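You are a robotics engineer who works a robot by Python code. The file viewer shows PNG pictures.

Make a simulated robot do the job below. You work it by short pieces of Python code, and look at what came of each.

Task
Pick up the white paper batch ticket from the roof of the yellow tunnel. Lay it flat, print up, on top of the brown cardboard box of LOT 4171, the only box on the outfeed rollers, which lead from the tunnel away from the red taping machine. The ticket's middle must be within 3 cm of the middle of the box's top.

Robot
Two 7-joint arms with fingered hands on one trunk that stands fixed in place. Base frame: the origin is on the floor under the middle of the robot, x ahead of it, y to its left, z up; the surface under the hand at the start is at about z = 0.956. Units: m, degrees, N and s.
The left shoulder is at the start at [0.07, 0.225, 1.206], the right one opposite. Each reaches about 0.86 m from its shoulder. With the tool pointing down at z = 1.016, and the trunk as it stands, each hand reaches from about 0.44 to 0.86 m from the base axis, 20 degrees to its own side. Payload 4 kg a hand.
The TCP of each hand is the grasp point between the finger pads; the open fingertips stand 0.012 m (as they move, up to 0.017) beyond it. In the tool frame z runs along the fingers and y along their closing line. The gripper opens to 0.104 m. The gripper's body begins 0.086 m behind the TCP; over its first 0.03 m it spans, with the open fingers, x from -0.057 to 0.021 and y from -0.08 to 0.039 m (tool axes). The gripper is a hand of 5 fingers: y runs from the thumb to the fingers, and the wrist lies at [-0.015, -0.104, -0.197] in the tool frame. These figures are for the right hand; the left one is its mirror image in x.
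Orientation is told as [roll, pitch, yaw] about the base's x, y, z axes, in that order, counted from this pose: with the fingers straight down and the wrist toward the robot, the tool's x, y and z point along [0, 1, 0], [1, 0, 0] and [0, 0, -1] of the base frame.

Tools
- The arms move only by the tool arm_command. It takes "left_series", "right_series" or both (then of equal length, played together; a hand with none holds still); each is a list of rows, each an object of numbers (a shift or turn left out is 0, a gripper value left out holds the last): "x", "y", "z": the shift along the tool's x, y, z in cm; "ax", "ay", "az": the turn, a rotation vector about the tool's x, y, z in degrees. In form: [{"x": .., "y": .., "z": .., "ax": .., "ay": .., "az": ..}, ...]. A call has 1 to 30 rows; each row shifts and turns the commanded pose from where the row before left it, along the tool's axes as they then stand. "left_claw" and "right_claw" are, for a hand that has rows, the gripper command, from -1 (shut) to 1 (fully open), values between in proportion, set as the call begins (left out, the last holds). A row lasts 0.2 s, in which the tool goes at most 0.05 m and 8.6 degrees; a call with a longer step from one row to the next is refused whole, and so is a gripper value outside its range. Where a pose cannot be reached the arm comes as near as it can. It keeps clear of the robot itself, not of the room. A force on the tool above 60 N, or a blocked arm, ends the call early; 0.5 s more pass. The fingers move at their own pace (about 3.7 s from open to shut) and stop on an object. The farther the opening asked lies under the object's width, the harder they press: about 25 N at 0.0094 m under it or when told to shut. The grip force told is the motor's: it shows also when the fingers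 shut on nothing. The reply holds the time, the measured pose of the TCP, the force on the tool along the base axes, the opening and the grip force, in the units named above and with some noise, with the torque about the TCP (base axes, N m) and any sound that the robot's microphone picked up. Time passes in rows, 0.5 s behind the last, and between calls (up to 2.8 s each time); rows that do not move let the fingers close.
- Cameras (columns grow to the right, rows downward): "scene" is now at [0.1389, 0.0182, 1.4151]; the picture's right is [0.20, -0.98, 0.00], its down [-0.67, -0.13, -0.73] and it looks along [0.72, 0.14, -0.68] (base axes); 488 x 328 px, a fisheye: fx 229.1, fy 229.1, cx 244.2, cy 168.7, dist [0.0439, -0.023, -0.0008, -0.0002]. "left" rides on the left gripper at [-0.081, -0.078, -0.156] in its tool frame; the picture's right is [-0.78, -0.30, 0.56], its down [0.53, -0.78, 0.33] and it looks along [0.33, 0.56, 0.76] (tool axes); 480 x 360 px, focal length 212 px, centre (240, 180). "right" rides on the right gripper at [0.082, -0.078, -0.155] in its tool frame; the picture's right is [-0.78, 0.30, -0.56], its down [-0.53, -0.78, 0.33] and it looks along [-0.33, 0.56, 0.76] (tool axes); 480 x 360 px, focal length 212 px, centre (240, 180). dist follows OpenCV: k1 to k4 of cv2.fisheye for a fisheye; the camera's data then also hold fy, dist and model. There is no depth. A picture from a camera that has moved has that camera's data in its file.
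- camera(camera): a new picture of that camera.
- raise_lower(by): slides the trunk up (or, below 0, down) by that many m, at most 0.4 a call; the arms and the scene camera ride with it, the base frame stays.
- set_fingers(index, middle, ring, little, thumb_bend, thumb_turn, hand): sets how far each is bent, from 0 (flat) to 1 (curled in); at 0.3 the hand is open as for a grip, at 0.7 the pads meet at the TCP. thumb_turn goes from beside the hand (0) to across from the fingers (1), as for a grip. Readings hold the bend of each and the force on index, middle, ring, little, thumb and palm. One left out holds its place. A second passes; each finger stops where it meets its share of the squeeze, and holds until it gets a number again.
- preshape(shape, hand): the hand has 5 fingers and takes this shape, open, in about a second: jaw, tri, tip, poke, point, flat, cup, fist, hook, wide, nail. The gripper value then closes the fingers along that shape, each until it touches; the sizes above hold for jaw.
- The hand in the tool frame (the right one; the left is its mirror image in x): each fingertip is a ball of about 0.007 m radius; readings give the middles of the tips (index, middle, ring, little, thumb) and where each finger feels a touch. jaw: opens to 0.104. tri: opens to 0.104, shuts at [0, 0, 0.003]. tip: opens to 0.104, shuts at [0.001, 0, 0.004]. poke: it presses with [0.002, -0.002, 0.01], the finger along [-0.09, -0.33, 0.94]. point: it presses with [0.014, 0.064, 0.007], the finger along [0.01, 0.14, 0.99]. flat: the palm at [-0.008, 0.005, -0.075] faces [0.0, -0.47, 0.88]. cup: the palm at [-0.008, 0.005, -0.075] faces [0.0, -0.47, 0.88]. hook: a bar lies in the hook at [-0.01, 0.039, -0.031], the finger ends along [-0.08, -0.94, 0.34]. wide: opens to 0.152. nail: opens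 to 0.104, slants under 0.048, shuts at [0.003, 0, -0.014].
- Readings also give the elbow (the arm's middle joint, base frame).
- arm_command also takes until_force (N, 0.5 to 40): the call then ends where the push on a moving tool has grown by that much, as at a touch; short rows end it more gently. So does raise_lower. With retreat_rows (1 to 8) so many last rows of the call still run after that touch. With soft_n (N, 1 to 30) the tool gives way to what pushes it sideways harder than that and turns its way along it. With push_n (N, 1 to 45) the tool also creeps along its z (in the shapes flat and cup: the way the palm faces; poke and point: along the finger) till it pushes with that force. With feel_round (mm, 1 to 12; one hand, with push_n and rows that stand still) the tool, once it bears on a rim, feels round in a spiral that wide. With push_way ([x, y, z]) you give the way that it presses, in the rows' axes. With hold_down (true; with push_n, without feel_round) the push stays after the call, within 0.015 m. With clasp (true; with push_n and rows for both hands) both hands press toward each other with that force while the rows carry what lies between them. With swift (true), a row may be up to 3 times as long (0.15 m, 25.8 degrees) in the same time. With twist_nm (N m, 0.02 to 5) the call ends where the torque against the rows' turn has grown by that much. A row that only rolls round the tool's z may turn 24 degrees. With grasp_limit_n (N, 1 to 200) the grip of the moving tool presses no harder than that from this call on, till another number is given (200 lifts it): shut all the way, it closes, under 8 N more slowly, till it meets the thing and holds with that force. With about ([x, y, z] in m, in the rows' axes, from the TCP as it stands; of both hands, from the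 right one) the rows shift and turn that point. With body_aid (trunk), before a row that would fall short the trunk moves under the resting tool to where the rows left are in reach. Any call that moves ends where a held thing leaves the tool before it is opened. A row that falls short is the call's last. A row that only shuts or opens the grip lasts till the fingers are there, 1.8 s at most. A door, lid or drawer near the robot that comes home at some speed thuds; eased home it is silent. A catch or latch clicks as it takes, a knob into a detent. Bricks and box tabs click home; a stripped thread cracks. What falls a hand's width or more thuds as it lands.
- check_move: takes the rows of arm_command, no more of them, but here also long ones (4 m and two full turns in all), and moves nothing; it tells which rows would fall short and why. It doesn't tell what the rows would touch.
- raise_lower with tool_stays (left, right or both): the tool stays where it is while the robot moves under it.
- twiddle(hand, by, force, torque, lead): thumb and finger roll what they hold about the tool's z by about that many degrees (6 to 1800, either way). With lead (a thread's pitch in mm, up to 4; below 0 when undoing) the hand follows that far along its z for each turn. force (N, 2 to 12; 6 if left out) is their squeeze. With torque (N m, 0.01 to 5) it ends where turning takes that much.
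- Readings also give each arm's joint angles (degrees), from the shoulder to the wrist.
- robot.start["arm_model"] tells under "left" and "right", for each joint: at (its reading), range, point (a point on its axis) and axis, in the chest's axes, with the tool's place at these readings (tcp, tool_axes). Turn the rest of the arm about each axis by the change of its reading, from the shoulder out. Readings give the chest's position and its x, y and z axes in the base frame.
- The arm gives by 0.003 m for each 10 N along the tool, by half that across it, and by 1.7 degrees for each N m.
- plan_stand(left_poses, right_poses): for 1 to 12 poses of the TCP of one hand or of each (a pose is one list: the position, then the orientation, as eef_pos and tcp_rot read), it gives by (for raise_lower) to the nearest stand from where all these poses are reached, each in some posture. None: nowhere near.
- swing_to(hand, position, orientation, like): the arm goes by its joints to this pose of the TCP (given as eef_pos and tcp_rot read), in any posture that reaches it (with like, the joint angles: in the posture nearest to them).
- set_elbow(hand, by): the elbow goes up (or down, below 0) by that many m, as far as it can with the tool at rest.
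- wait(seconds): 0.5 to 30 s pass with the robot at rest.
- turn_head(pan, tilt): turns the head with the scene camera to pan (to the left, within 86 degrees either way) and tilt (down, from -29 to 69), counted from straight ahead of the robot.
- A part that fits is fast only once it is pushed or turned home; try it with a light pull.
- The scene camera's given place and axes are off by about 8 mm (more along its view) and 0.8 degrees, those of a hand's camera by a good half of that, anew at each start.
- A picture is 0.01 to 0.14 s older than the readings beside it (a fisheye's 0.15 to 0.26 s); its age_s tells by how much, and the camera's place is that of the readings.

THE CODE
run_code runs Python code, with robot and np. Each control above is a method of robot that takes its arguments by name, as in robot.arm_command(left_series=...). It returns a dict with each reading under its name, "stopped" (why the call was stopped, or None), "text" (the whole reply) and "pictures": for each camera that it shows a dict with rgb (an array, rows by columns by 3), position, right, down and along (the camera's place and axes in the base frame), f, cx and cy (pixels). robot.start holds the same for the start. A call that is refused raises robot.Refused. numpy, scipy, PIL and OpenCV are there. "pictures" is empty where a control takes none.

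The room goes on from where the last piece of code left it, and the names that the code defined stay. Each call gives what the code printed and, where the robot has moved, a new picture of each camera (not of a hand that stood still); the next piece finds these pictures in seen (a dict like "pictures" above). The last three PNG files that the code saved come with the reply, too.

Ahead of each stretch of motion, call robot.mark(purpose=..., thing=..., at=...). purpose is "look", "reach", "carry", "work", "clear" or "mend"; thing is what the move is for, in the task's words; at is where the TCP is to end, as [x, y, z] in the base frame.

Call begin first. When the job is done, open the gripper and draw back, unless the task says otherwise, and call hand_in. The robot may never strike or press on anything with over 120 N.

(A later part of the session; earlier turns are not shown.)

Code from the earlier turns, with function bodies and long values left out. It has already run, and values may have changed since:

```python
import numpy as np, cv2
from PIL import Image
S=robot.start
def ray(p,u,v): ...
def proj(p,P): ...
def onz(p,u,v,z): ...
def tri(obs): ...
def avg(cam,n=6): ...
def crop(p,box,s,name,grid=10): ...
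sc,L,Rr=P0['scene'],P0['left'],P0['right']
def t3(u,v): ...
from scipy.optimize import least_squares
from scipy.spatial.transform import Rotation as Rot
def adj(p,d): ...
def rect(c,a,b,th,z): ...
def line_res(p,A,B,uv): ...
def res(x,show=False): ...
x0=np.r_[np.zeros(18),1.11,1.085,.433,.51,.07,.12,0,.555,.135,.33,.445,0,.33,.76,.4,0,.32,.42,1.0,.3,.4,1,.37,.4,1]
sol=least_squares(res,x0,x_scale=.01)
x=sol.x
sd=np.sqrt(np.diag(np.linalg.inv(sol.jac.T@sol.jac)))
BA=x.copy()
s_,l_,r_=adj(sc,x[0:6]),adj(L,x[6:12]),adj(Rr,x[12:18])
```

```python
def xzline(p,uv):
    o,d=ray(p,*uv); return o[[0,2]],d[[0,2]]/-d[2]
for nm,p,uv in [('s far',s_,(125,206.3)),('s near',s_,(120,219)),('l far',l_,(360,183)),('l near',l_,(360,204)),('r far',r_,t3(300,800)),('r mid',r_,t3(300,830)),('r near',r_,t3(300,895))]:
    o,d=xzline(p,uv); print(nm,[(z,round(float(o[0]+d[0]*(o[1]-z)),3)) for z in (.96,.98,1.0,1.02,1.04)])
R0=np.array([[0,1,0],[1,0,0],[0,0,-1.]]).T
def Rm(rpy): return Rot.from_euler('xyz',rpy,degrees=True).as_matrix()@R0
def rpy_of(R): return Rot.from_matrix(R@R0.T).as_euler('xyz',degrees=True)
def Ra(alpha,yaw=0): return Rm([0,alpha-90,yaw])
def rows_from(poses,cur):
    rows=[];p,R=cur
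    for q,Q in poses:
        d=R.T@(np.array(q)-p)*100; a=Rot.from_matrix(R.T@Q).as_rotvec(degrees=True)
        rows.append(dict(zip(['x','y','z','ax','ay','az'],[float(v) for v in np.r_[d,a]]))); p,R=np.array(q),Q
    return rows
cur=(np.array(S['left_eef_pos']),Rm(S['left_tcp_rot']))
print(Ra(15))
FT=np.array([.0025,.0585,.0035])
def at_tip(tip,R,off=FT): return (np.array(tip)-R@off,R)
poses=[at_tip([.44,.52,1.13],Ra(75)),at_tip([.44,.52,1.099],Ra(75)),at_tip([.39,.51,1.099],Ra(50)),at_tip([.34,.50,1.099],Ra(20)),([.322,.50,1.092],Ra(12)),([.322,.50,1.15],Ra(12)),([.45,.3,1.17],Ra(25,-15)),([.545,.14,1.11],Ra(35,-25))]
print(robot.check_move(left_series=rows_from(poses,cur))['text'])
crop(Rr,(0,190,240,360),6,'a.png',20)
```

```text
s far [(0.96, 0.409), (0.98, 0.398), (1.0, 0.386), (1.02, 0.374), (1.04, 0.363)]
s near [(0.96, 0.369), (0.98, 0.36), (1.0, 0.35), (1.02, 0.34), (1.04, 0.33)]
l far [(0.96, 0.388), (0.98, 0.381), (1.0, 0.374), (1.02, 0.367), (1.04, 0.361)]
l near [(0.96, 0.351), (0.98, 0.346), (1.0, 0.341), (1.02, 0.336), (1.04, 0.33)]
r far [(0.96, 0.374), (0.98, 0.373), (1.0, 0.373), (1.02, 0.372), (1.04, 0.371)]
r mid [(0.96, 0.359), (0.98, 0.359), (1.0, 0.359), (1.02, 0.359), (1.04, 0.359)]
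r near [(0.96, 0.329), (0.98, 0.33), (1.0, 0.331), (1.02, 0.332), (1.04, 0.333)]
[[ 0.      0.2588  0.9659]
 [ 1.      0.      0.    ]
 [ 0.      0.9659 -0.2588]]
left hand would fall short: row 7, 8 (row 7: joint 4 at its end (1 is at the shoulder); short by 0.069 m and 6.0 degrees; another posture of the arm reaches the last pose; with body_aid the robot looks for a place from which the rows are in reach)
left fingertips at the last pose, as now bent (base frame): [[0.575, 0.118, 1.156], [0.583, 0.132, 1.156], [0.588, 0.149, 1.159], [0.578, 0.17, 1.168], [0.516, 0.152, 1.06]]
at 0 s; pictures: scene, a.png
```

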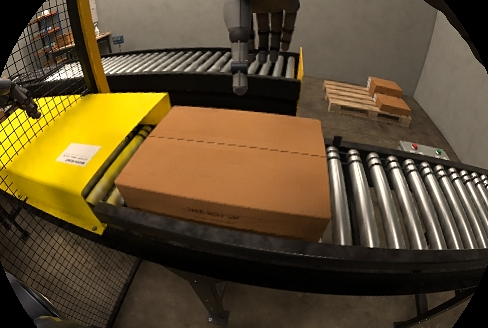

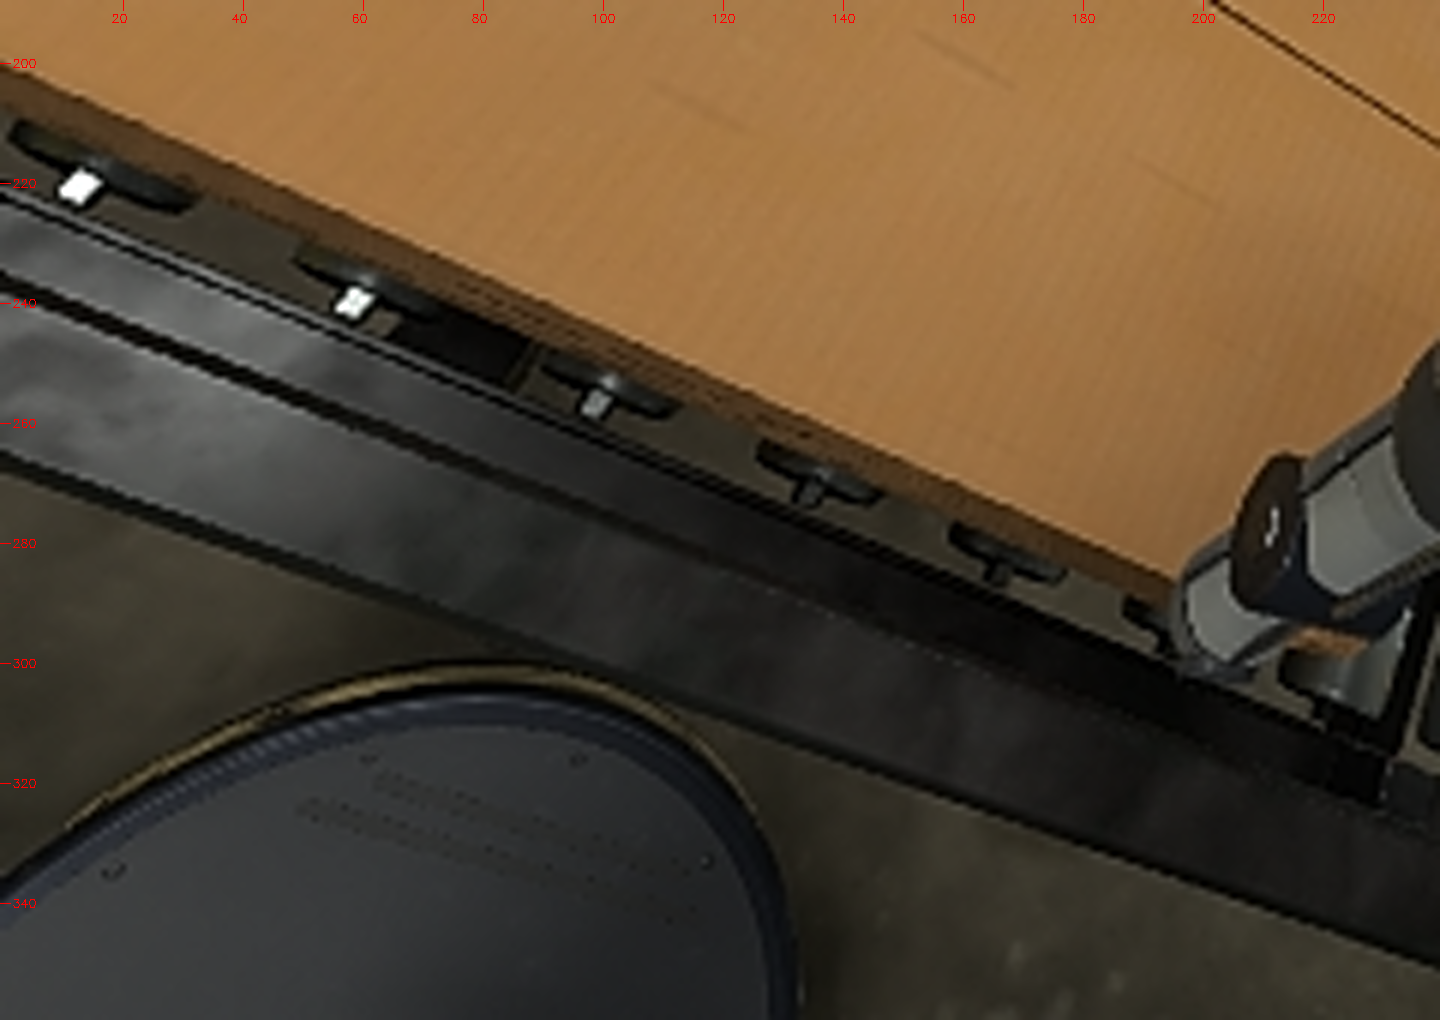

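```python
AM=S['arm_model']['left']
def fk(q,chest=np.array(S['chest position'])):
    R=np.eye(3);t=np.zeros(3);pts=[]
    for i in range(7):
        a=np.array(AM['axis'][i]);a/=np.linalg.norm(a);p=np.array(AM['point'][i])
        pts.append(R@p+t+chest)
        Ri=Rot.from_rotvec(a*np.radians(q[i]-AM['at'][i])).as_matrix()
        t=t+R@(p-Ri@p);R=R@Ri
    return R@np.array(AM['tcp'])+t+chest,R@np.array(AM['tool_axes']).T,np.array(pts)
lo,hi=np.array(AM['range']).T
def ik(p,R,q0,dz=0):
    ch=np.array(S['chest position'])+[0,0,dz]
    def f(q):
        a,B,_=fk(q,ch); return np.r_[(a-p)*1000,Rot.from_matrix(B@R.T).as_rotvec(degrees=True)*3,(q-q0)*.01]
    s=least_squares(f,np.clip(q0,lo+.01,hi-.01),bounds=(lo,hi)); return s.x,np.linalg.norm(s.fun[:6]),fk(s.x,ch)[2]
def sim(poses,q,cur,dzs=None):
    pz=0
    for k,(p,R) in enumerate(poses):
        dz=dzs[k] if dzs else 0
        for s in np.linspace(0,1,7)[1:]:
            pp=cur[0]+(np.array(p)-cur[0])*s; RR=cur[1]@Rot.from_rotvec(Rot.from_matrix(cur[1].T@R).as_rotvec()*s).as_matrix()
            q,e,pts=ik(pp,RR,q,pz+(dz-pz)*s)
        pz=dz;cur=(np.array(p),R); print(k,np.round(q),round(e,1),'elbow',pts[3].round(3),'wrist',pts[5].round(3))
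q0=np.array(S['left_joint angles'])
poses=[at_tip([.44,.52,1.13],Ra(75)),at_tip([.44,.52,1.099],Ra(75)),at_tip([.39,.52,1.099],Ra(50)),at_tip([.34,.52,1.099],Ra(20)),([.322,.52,1.092],Ra(12)),([.322,.52,1.16],Ra(12)),([.46,.40,1.19],Ra(30,-10)),([.53,.26,1.17],Ra(38,-15)),([.545,.14,1.12],Ra(40,-15))]
sim(poses,q0,cur); sim(poses,q0,cur,[0,0,0,0,0,.1,.1,.1,.1])
print(robot.check_move(left_series=rows_from(poses,cur))['text'])
```

```text
0 [-26.  59.  68. 120.  79. -83.   1.] 0.0 elbow [0.01  0.518 1.064] wrist [0.231 0.532 1.282]
1 [-27.  55.  65. 121.  76. -80.  -1.] 0.0 elbow [-0.002  0.507  1.046] wrist [0.231 0.532 1.251]
2 [-24.  26.  72. 128.  84. -66. -27.] 0.0 elbow [-0.042  0.387  0.939] wrist [0.136 0.532 1.148]
3 [-11.   3.  78. 118. 110. -66. -65.] 0.0 elbow [0.013 0.264 0.882] wrist [0.096 0.532 1.014]
4 [ -7.   5.  79. 120. 113. -64. -64.] 0.0 elbow [0.036 0.273 0.88 ] wrist [0.107 0.535 1.031]
5 [ -8.  13.  79. 125. 109. -58. -50.] 0.0 elbow [0.029 0.318 0.891] wrist [0.107 0.535 1.099]
6 [  0.  32.  47. 134.  70. -56. -11.] 0.0 elbow [0.084 0.414 0.934] wrist [0.243 0.453 1.198]
7 [ 18.  28.  13. 137.  40. -65.   6.] 0.0 elbow [0.179 0.387 0.939] wrist [0.322 0.331 1.209]
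8 [ 19.  12.  -9. 137.  11. -65.   9.] 0.0 elbow [0.191 0.292 0.905] wrist [0.338 0.211 1.167]
0 [-26.  59.  68. 120.  79. -83.   1.] 0.0 elbow [0.01  0.518 1.064] wrist [0.231 0.532 1.282]
1 [-27.  55.  65. 121.  76. -80.  -1.] 0.0 elbow [-0.002  0.507  1.046] wrist [0.231 0.532 1.251]
2 [-24.  26.  72. 128.  84. -66. -27.] 0.0 elbow [-0.042  0.387  0.939] wrist [0.136 0.532 1.148]
3 [-11.   3.  78. 118. 110. -66. -65.] 0.0 elbow [0.013 0.264 0.882] wrist [0.096 0.532 1.014]
4 [ -7.   5.  79. 120. 113. -64. -64.] 0.0 elbow [0.036 0.273 0.88 ] wrist [0.107 0.535 1.031]
5 [ -6.   2.  79. 116. 115. -67. -70.] 0.0 elbow [0.039 0.257 0.978] wrist [0.107 0.535 1.099]
6 [  0.  10.  50. 130.  75. -61. -39.] 0.0 elbow [0.084 0.296 0.983] wrist [0.243 0.453 1.198]
7 [  8.  -1.  24. 134.  44. -64. -29.] 0.0 elbow [0.135 0.231 0.982] wrist [0.322 0.331 1.209]
8 [  1. -17.   6. 131.  24. -52. -35.] 0.0 elbow [0.096 0.131 0.99 ] wrist [0.338 0.211 1.167]
every row is in reach
left fingertips at the last pose, as now bent (base frame): [[0.582, 0.122, 1.162], [0.587, 0.138, 1.162], [0.589, 0.155, 1.166], [0.577, 0.174, 1.176], [0.51, 0.148, 1.073]]
at 0 s; pictures: scene
```

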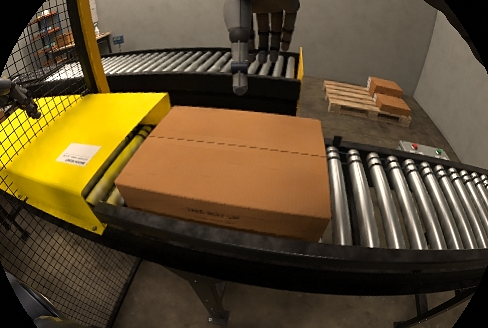

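```python
def pose(r): return (np.array(r['left_eef_pos']),Rm(r['left_tcp_rot']))
def ease(n): s=np.linspace(0,1,n+1)[1:]; return 3*s**2-2*s**3
def interp(a,b,ss):
    rv=Rot.from_matrix(a[1].T@b[1]).as_rotvec()
    return [(a[0]+(np.array(b[0])-a[0])*s,a[1]@Rot.from_rotvec(rv*s).as_matrix()) for s in ss]
def tips(r): p,R=pose(r); return p+np.array(r['left_fingertips'])@R.T
def show(r):
    print('\n'.join(l for l in r['text'].split('\n') if not l.startswith('right_') or 'eef' in l)); print('stopped:',r['stopped']); print('tips',tips(r).round(4).tolist())
Rs=Ra(92)@Rot.from_euler('y',3,degrees=True).as_matrix()
print((np.array([[-.006,.059,.003],[.011,.059,.004],[.028,.06,0],[0,-.06,.002]])@Rs.T))
goal=at_tip([.449,.520,1.123],Rs)
rows=rows_from(interp(cur,goal,ease(8)),cur)
c=robot.check_move(left_series=rows)['text'];print(c)
assert 'every row' in c
robot.mark(purpose='reach',thing='white paper batch ticket',at=[float(v) for v in goal[0]-[0,0,.024]])
r=robot.arm_command(left_series=rows);show(r)
L1=avg('left');S1=avg('scene');r1=r
crop(L1,(150,60,450,360),4,'a.png',20);crop(S1,(0,90,140,240),7,'b.png')
```

```text
[[ 0.0588 -0.0058 -0.0054]
 [ 0.0588  0.0112 -0.0055]
 [ 0.06    0.028  -0.0006]
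 [-0.06    0.0001  0.0001]]
every row is in reach
left fingertips at the last pose, as now bent (base frame): [[0.448, 0.51, 1.123], [0.449, 0.527, 1.123], [0.451, 0.543, 1.127], [0.448, 0.557, 1.147], [0.332, 0.516, 1.128]]
t: 2.1
left_eef_pos: [0.3907, 0.5159, 1.1276]
left_tcp_rot: [2.7, 2.0, -0.2]
left_ft_force: [0.8, 0.9, 0.4]
left_ft_torque: [-0.02, -0.03, -0.01]
left_width: 0.1037
left_grasp_force: 0.0
left_shape: jaw
left_bend: [0.3, 0.3, 0.3, 0.3, 0.3, 0.97]
left_finger forces: [0.0, 0.0, 0.0, 0.0, 0.1, 0.1]
left_fingertips: [[-0.0055, 0.058, 0.0029], [0.01, 0.0589, 0.004], [0.0281, 0.0595, -0.0005], [0.0435, 0.057, -0.0184], [0.0, -0.0597, 0.0017]]
left_joint angles: [-31.4, 75.5, 66.3, 112.1, 82.2, -91.7, 6.9]
left_elbow: [0.0455, 0.5469, 1.1473]
right_eef_pos: [0.4358, 0.0672, 1.3097]
left joints allow a turn about the tool's z of: [170.0, -70.0]
trunk travel left (down, up): [-0.701, 0.239]
chest position: [-0.0, 0.001, 1.2069]
chest axes: [[1.0, 0.0, 0.0], [0.0, 1.0, -0.0002], [0.0, 0.0002, 1.0]]
head pan, tilt: [11.3, 43.1]
stopped: None
tips [[0.4485, 0.5103, 1.1224], [0.4495, 0.5259, 1.122], [0.4503, 0.5437, 1.1273], [0.4485, 0.5583, 1.146], [0.331, 0.5162, 1.128]]
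at 2 s; pictures: scene, left, a.png, b.png
```

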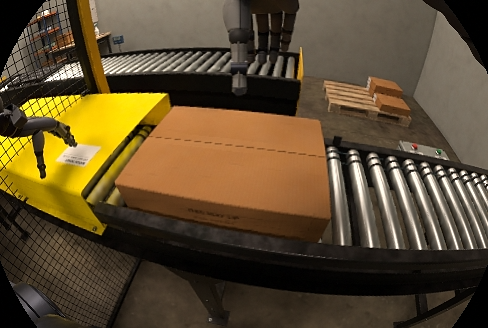

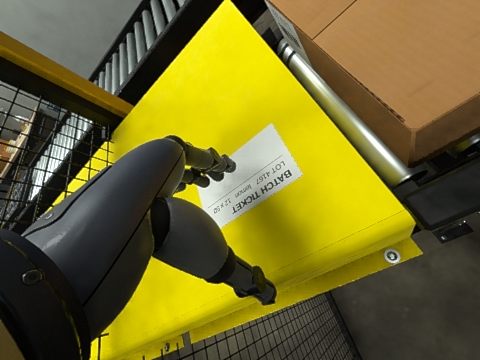

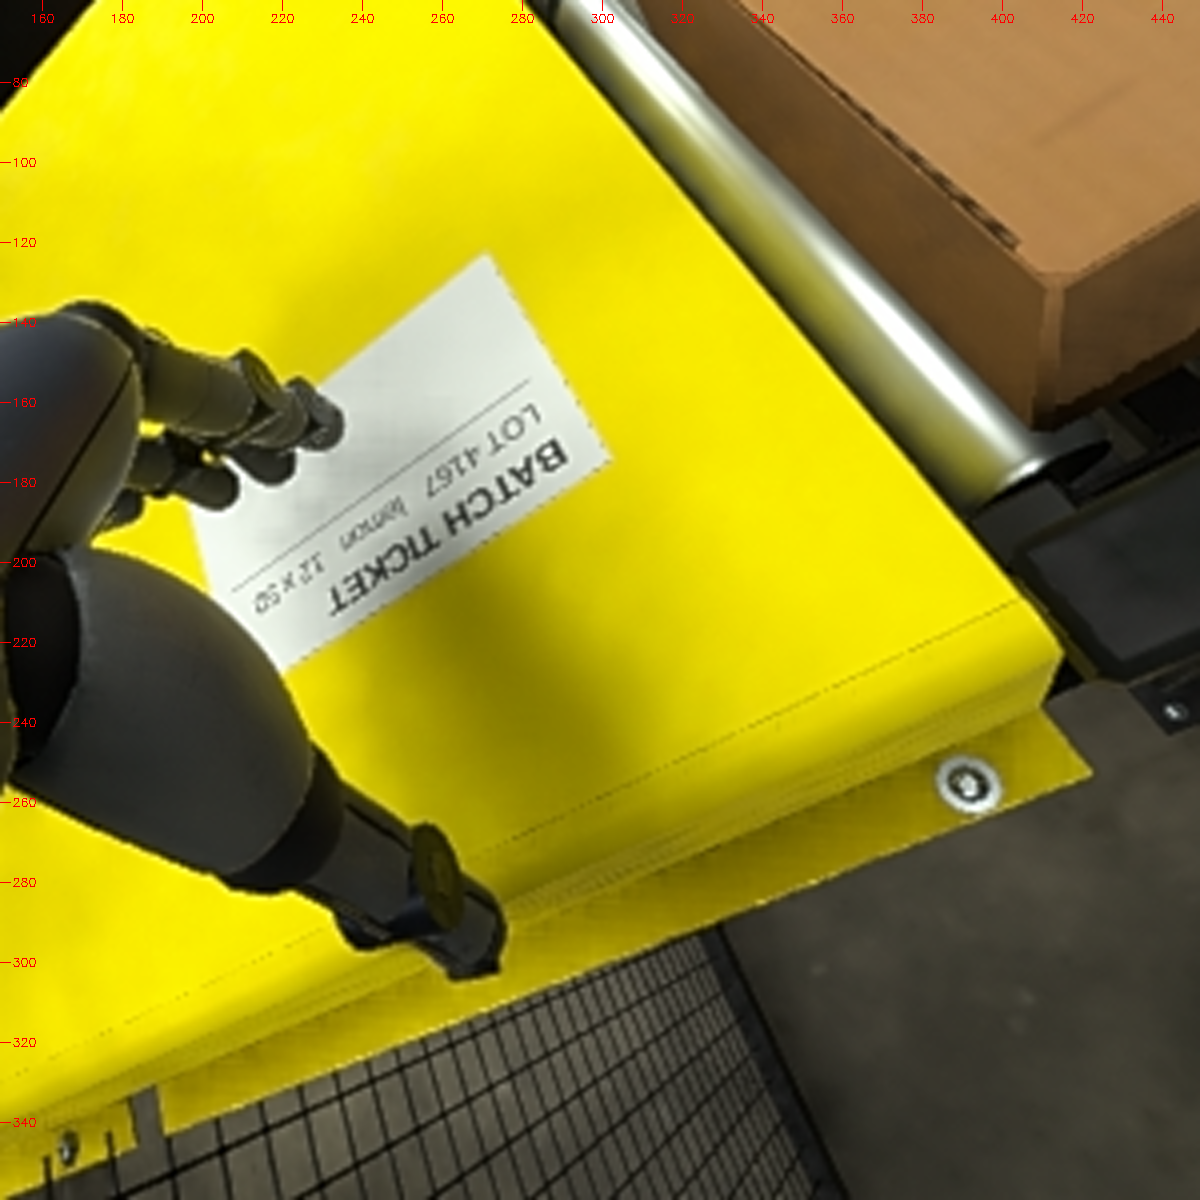

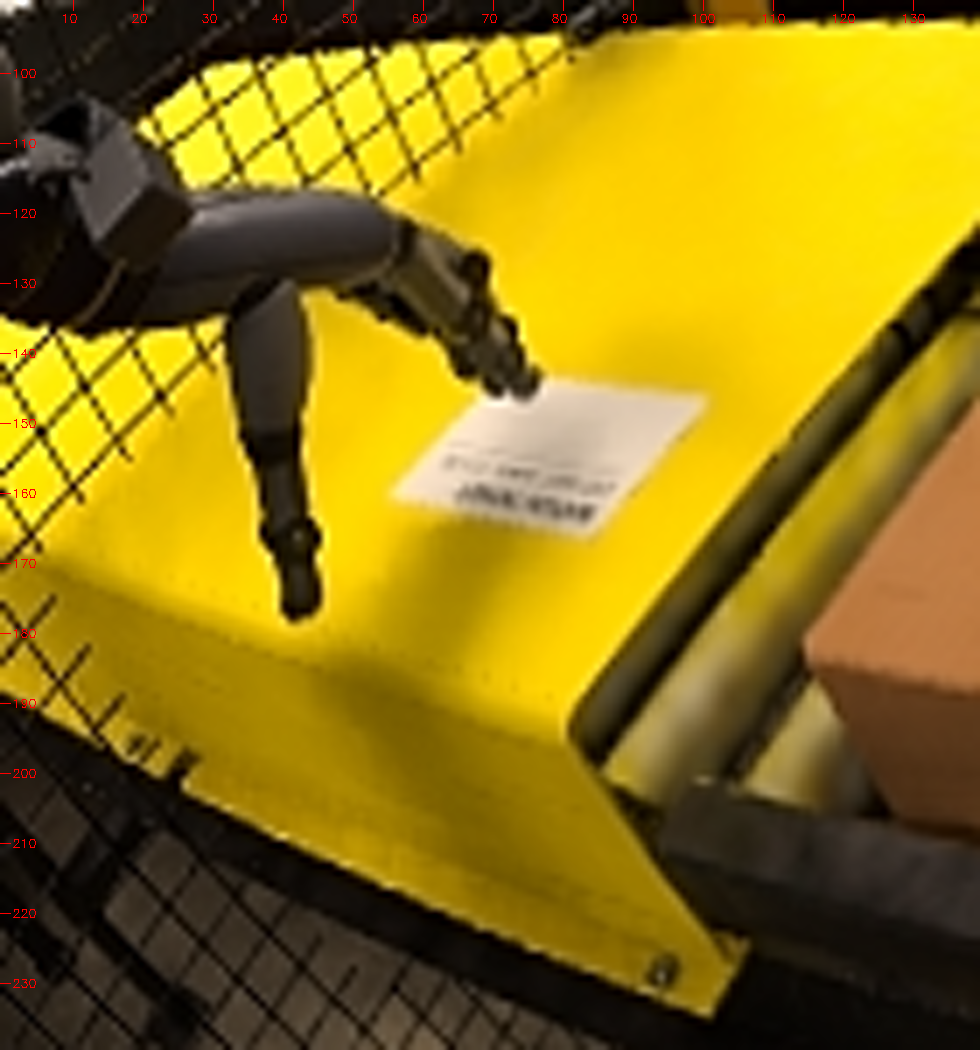

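```python
Rt0=Rm(S['left_tcp_rot'])
dL=np.r_[Rt0.T@BA[6:9],Rt0.T@BA[9:12]]
def adjL(p,r): R=pose(r)[1]; return adj(p,np.r_[R@dL[:3],R@dL[3:]])
l1=adjL(L1,r1)
def c4(u,v): return (150+(u+.5)/4-.5,60+(v+.5)/4-.5)
for nm,a,b,s in [('FR',(266.5,152.3),c4(489,250),(101.3,145.6)),('NR',(282,184.2),c4(613,459),(84.7,166)),('bolt',(334.3,233.8),c4(968,783),(94,227.8)),('fl',(351,231.8),c4(1094,773),(101,234.7)),('boxc',(338.3,164.5),c4(1052,280),(113.7,182))]:
    print(nm,tri([(l_,*a),(l1,*b)]),tri([(L,*a),(L1,*b)]),tri([(l_,*a),(l1,*b),(s_,*s)]))
for z in (1.088,1.092,1.096):
  print(z,[onz(l1,*c4(*uv),z).round(4).tolist() for uv in [(489,250),(613,459),(288,672),(1020,601),(640,783),(220,975),(1064,651)]])
print('wall foot',onz(l1,*c4(1040,706),.958))
crop(L1,(370,180,440,270),12,'a.png');crop(S1,(65,175,110,240),16,'b.png',5)
print(proj(l1,tips(r1)),proj(adj(S1,BA[:6]),tips(r1)))
```

```text
FR (array([0.5035, 0.46  , 1.0702]), [0.0004, 0.0004]) (array([0.5123, 0.4583, 1.0649]), [0.0001, 0.0001]) (array([0.485, 0.456, 1.093]), [0.0013, 0.0015, 0.0006])
NR (array([0.4166, 0.4603, 1.0756]), [0.0003, 0.0003]) (array([0.4155, 0.4565, 1.0834]), [0.0008, 0.0008]) (array([0.4103, 0.4577, 1.0895]), [0.0009, 0.001, 0.0014])
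bolt (array([0.3215, 0.4378, 0.9634]), [0.0008, 0.0008]) (array([0.3231, 0.4349, 0.9698]), [0.0011, 0.0011]) (array([0.3219, 0.4378, 0.9627]), [0.0006, 0.0011, 0.0007])
fl (array([0.3125, 0.4095, 0.9583]), [0.0009, 0.0009]) (array([0.3142, 0.407 , 0.9639]), [0.0013, 0.0013]) (array([0.3127, 0.4095, 0.958 ]), [0.0008, 0.0011, 0.0004])
boxc (array([0.4027, 0.361 , 1.0565]), [0.0009, 0.0009]) (array([0.4038, 0.3582, 1.0594]), [0.0003, 0.0003]) (array([0.3984, 0.3631, 1.0678]), [0.0022, 0.0013, 0.0012])
1.088 [[0.4881, 0.4578, 1.088], [0.4104, 0.4586, 1.088], [0.4099, 0.5692, 1.088], [0.3427, 0.4105, 1.088], [0.3426, 0.4892, 1.088], [0.3446, 0.62, 1.088], [0.3325, 0.4102, 1.088]]
1.092 [[0.4845, 0.4572, 1.092], [0.4084, 0.4581, 1.092], [0.4079, 0.5663, 1.092], [0.3422, 0.4109, 1.092], [0.3421, 0.488, 1.092], [0.344, 0.6161, 1.092], [0.3322, 0.4106, 1.092]]
1.096 [[0.481, 0.4567, 1.096], [0.4065, 0.4575, 1.096], [0.406, 0.5634, 1.096], [0.3417, 0.4113, 1.096], [0.3416, 0.4868, 1.096], [0.3435, 0.6122, 1.096], [0.3319, 0.4111, 1.096]]
wall foot [0.3322 0.4105 0.958 ]
[[230.6444 163.8425]
 [219.9313 171.717 ]
 [204.6781 178.9348]
 [182.5763 183.0398]
 [267.4457 286.1562]] [[ 74.8321 144.3693]
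 [ 71.4895 143.8105]
 [ 66.8472 141.5079]
 [ 60.3793 135.903 ]
 [ 43.3288 175.0344]]
at 2 s; pictures: a.png, b.png
```

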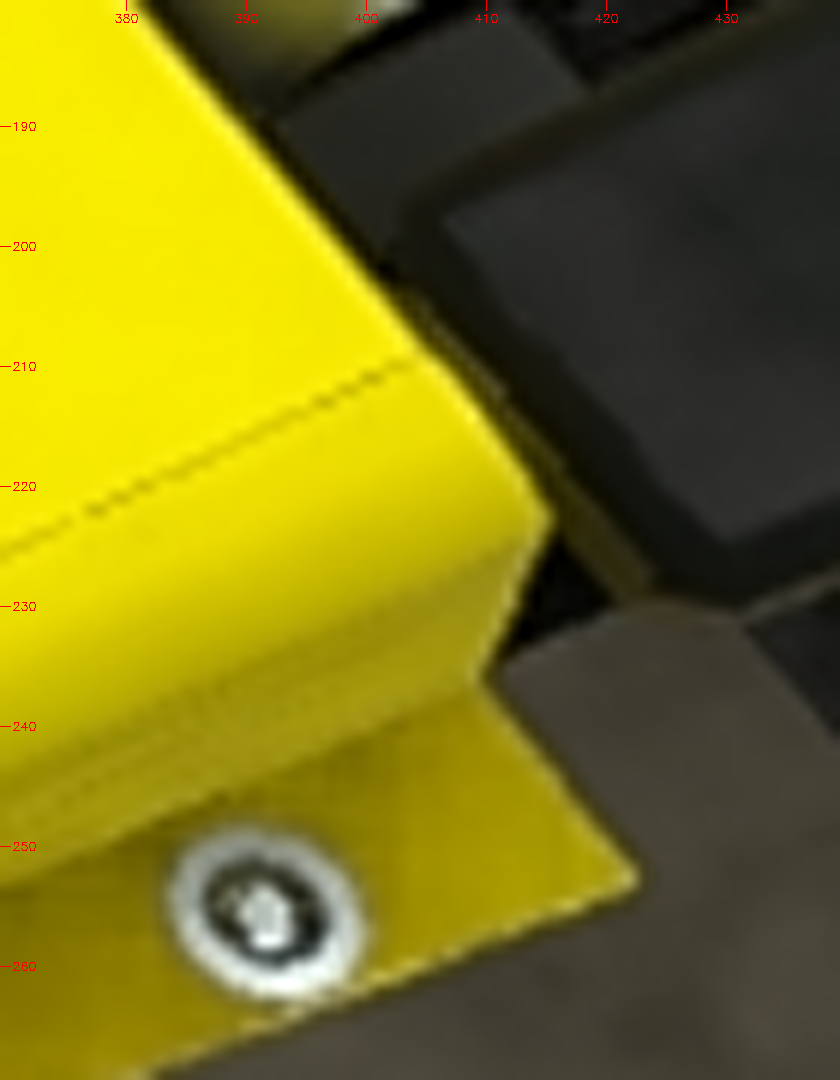

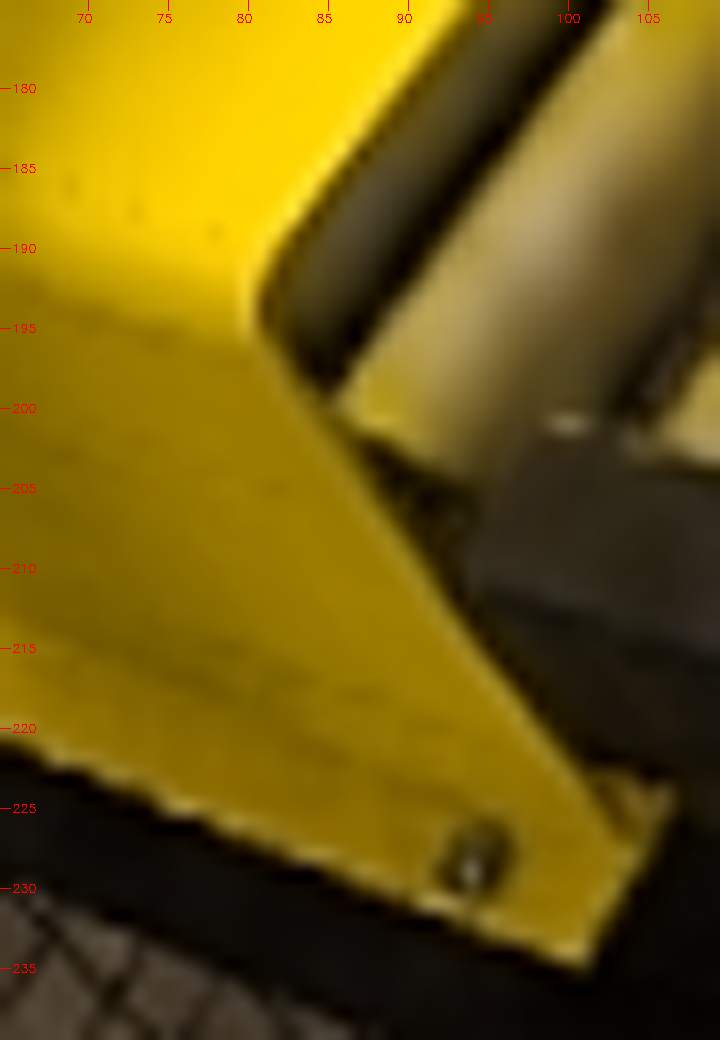

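```python
cmd=goal
g2=(cmd[0]+[0,.001,-.036],cmd[1])
rows=rows_from(interp(cmd,g2,np.r_[.14,.28,.4,.5,np.linspace(.57,1,8)]),cmd)
r=robot.arm_command(left_series=rows,until_force=2.5);show(r);r2=r
L2=avg('left');crop(L2,(150,60,450,360),4,'a.png',20)
```

```text
t: 4.3
left_eef_pos: [0.3901, 0.515, 1.1029]
left_tcp_rot: [2.7, 1.7, -0.1]
left_ft_force: [0.4, 0.0, -0.1]
left_ft_torque: [0.02, -0.06, 0.0]
left_width: 0.1036
left_grasp_force: 0.0
left_shape: jaw
left_bend: [0.3, 0.3, 0.3, 0.3, 0.3, 0.97]
left_finger forces: [0.1, 0.6, 0.1, 0.0, 0.0, 0.0]
left_fingertips: [[-0.0055, 0.058, 0.0029], [0.01, 0.0589, 0.004], [0.0281, 0.0595, -0.0005], [0.0435, 0.057, -0.0184], [0.0, -0.0597, 0.0017]]
left_touch: [-, [0.0065, 0.0616, 0.0119], -, -, -]
left_joint angles: [-32.1, 72.6, 64.1, 113.8, 80.1, -89.1, 6.4]
left_elbow: [0.0374, 0.5439, 1.1306]
right_eef_pos: [0.4358, 0.0672, 1.3098]
left joints allow a turn about the tool's z of: [170.0, -180.0]
trunk travel left (down, up): [-0.701, 0.239]
chest position: [0.0001, 0.001, 1.2068]
chest axes: [[1.0, 0.0, -0.0001], [0.0, 1.0, -0.0001], [0.0001, 0.0001, 1.0]]
head pan, tilt: [11.3, 43.1]
stopped in row 9 (left hand): the force on the tool changed by as much as was asked; the commanded pose now lies on the row's line, as far along as the tool got
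stopped: stopped in row 9 (left hand): the force on the tool changed by as much as was asked; the commanded pose now lies on the row's line, as far along as the tool got
tips [[0.448, 0.5095, 1.098], [0.4489, 0.5251, 1.0976], [0.4497, 0.5429, 1.103], [0.4478, 0.5575, 1.1216], [0.3304, 0.5152, 1.103]]
at 4 s; pictures: scene, left, a.png
```

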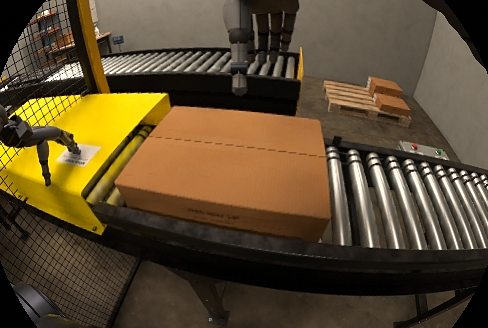

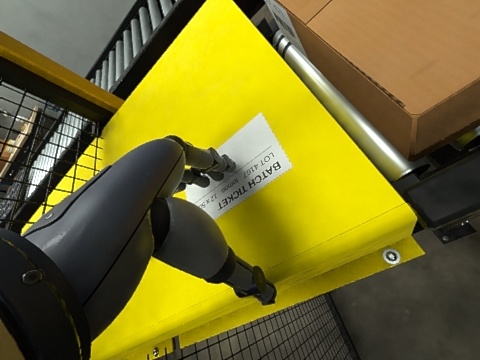

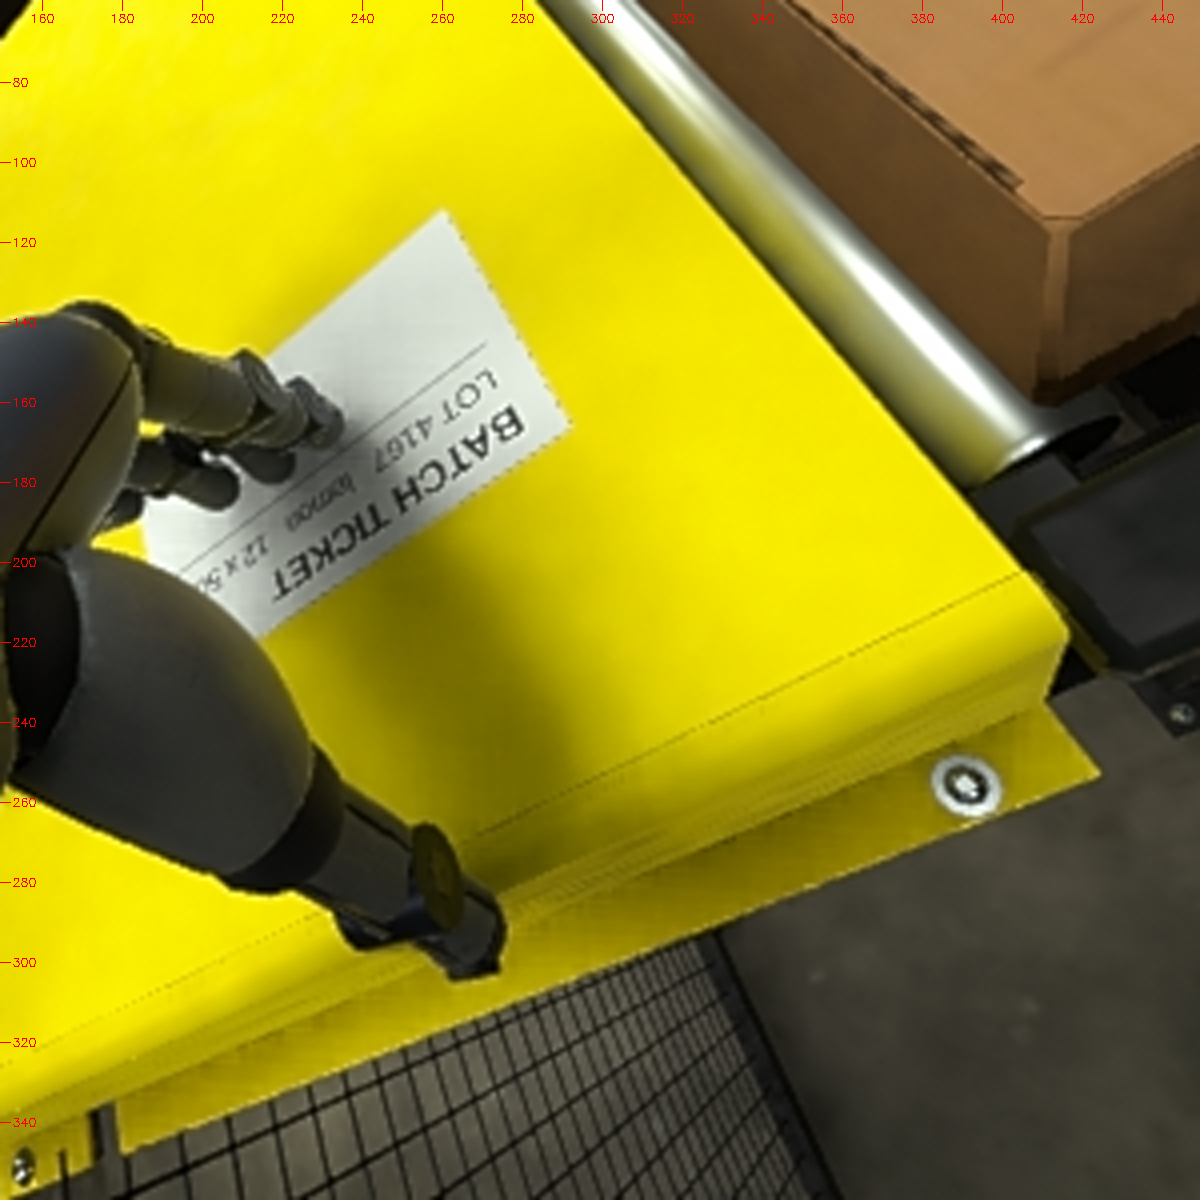

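```python
ZT=1.0897
l2=adjL(L2,r2)
print([onz(l2,*c4(*uv),ZT).round(4).tolist() for uv in [(445,207),(574,426),(262,638),(1020,572),(640,768)]])
c0=pose(r2); tip0=c0[0]+c0[1]@FT
Rmid=Ra(60)@Rot.from_euler('y',3,degrees=True).as_matrix()
rv=Rot.from_matrix(c0[1].T@Rmid).as_rotvec()
ps=[at_tip(tip0+[0,0,-.0006],c0[1])]
for s in ease(10):
    ps.append(at_tip(tip0+[-.056*s,0,-.0006],c0[1]@Rot.from_rotvec(rv*s**1.3).as_matrix()))
Rh=c0[1]@Rot.from_rotvec(rv*.5).as_matrix()
robot.mark(purpose='work',thing='white paper batch ticket',at=[float(v) for v in ps[-1][0]])
r=robot.arm_command(left_series=rows_from(ps,c0),push_n=3,push_way=[float(v) for v in Rh.T@[0,0,-1]]);show(r);r3=r
L3=avg('left');S3=avg('scene');crop(L3,(150,60,450,360),4,'a.png',20);crop(S3,(0,110,140,260),7,'b.png')
```

```text
[[0.4874, 0.4571, 1.0897], [0.41, 0.4572, 1.0897], [0.4099, 0.5541, 1.0897], [0.3435, 0.4095, 1.0897], [0.3419, 0.4786, 1.0897]]
t: 7.0
left_eef_pos: [0.3418, 0.5166, 1.0688]
left_tcp_rot: [3.4, -29.6, 0.1]
left_ft_force: [0.4, -0.1, 2.3]
left_ft_torque: [0.03, -0.1, -0.02]
left_width: 0.1037
left_grasp_force: 0.1
left_shape: jaw
left_bend: [0.29, 0.3, 0.3, 0.3, 0.3, 0.97]
left_finger forces: [1.2, 0.9, 0.1, 0.0, 0.0, 0.1]
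left_fingertips: [[-0.0061, 0.0601, 0.0026], [0.0112, 0.0603, 0.0026], [0.0281, 0.0595, -0.0005], [0.0435, 0.057, -0.0184], [0.0, -0.0597, 0.0017]]
left_touch: [[-0.006, 0.0569, 0.0064], [0.0106, 0.0568, 0.0096], -, -, -]
left_joint angles: [-27.3, 33.9, 72.3, 130.1, 76.7, -71.9, -16.0]
left_elbow: [-0.0427, 0.4254, 0.9699]
right_eef_pos: [0.4358, 0.0671, 1.3098]
left joints allow a turn about the tool's z of: [180.0, -50.0]
trunk travel left (down, up): [-0.701, 0.239]
chest position: [0.0001, 0.0009, 1.2069]
chest axes: [[1.0, 0.0, 0.0], [0.0, 1.0, 0.0], [0.0, 0.0, 1.0]]
head pan, tilt: [11.3, 43.1]
stopped: None
tips [[0.3955, 0.5108, 1.0959], [0.3952, 0.528, 1.0969], [0.3924, 0.5447, 1.1001], [0.3809, 0.559, 1.1152], [0.2907, 0.5166, 1.0378]]
at 7 s; pictures: scene, left, a.png, b.png
```

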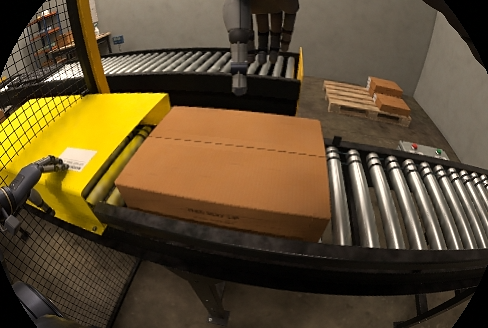

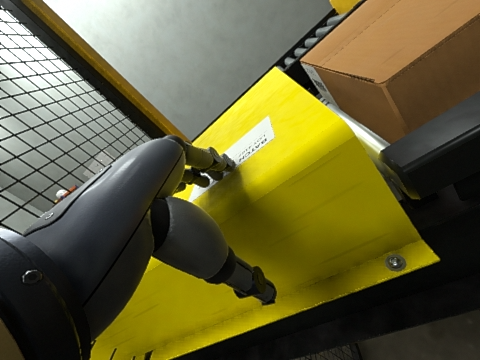

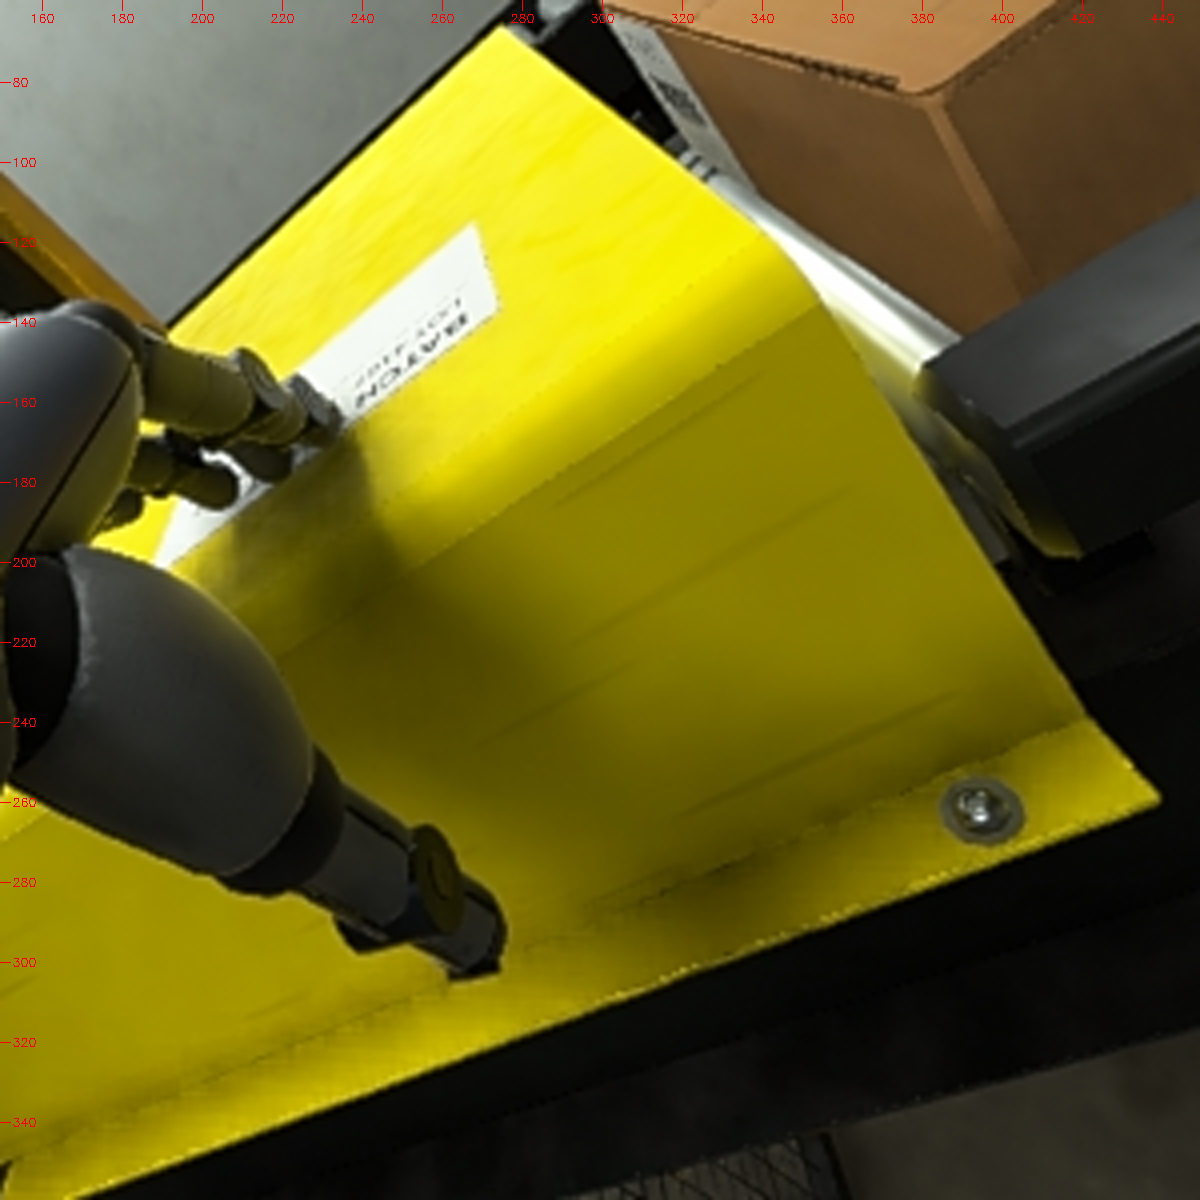

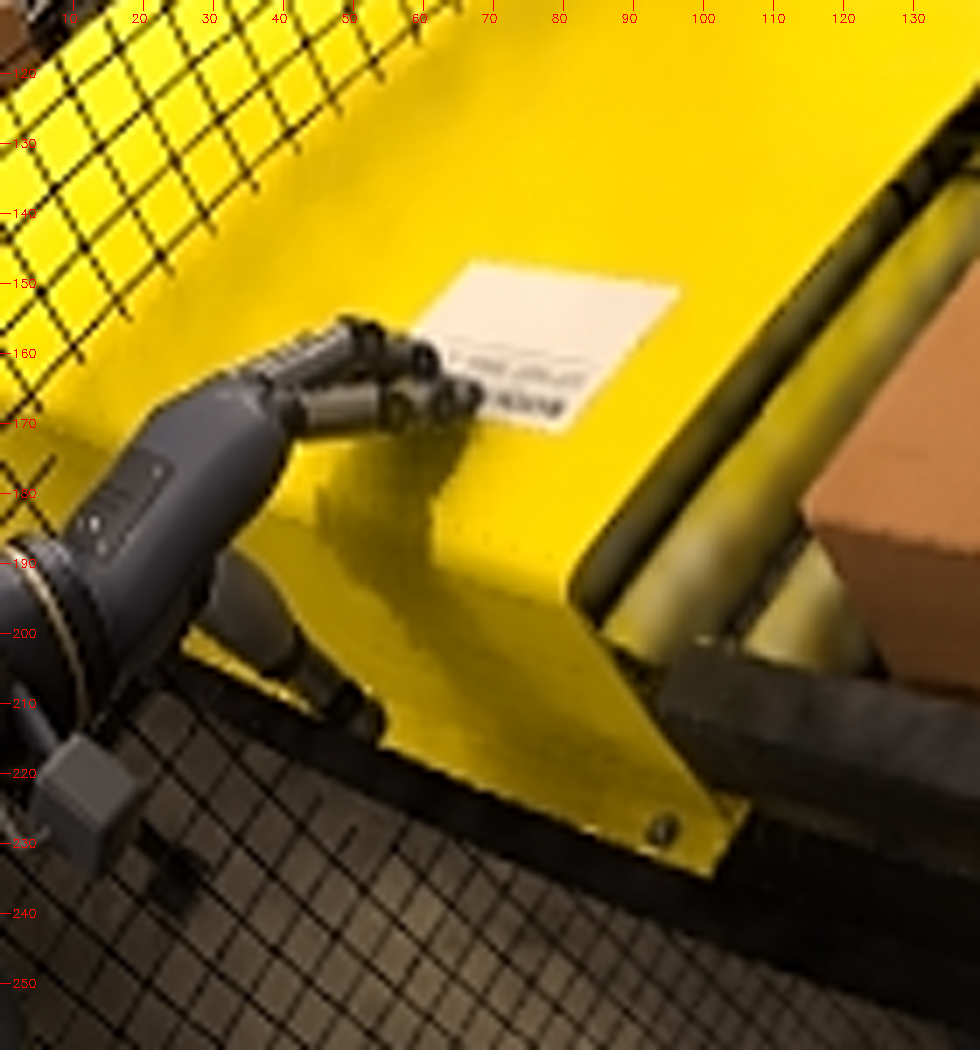

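```python
l3=adjL(L3,r3);s3=adj(S3,BA[:6])
print([onz(l3,*c4(*uv),ZT).round(4).tolist() for uv in [(474,220),(502,310),(170,567),(758,232)]])
def c7(u,v): return ((u+.5)/7-.5,110+(v+.5)/7-.5)
print([onz(s3,*c7(*uv),ZT).round(4).tolist() for uv in [(684,288),(563,436),(472,257)]])
print([onz(s_,*uv,ZT).round(4).tolist() for uv in [(101.3,145.6),(84.7,166),(71,142.2)]])
def top(p,z,xr,yr,res,name,step=.02):
    xs=np.arange(xr[1],xr[0],-res);ys=np.arange(yr[1],yr[0],-res)
    X,Y=np.meshgrid(xs,ys,indexing='ij');uv=proj(p,np.stack([X.ravel(),Y.ravel(),np.full(X.size,z)],1)).astype(np.float32)
    a=cv2.remap(np.clip(p['rgb'],0,255).astype(np.uint8),uv[:,0].reshape(X.shape),uv[:,1].reshape(X.shape),cv2.INTER_CUBIC)
    raw=a.copy()
    for x in np.arange(np.ceil(xr[0]/step)*step,xr[1],step):
        i=int(round((xr[1]-x)/res));a[min(i,a.shape[0]-1),::6]=(255,0,0);cv2.putText(a,'%.2f'%x,(2,i-2),0,.45,(255,0,0),1)
    for y in np.arange(np.ceil(yr[0]/step)*step,yr[1],step):
        j=int(round((yr[1]-y)/res));a[::6,min(j,a.shape[1]-1)]=(255,0,0);cv2.putText(a,'%.2f'%y,(j+2,12),0,.45,(255,0,0),1)
    Image.fromarray(a).save(name);return raw
_=top(s3,ZT,(.29,.51),(.39,.63),.00025,'a.png');_=top(l2,ZT,(.29,.51),(.39,.63),.00025,'b.png');crop(L3,(175,105,285,215),9,'c.png')
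```

```text
[[0.4682, 0.4585, 1.0897], [0.3893, 0.4575, 1.0897], [0.3903, 0.5751, 1.0897], [0.3437, 0.4106, 1.0897]]
[[0.47, 0.4605, 1.0897], [0.3925, 0.4587, 1.0897], [0.4712, 0.5919, 1.0897]]
[[0.4894, 0.4613, 1.0897], [0.4119, 0.458, 1.0897], [0.4886, 0.5902, 1.0897]]
at 7 s; pictures: a.png, b.png, c.png
```

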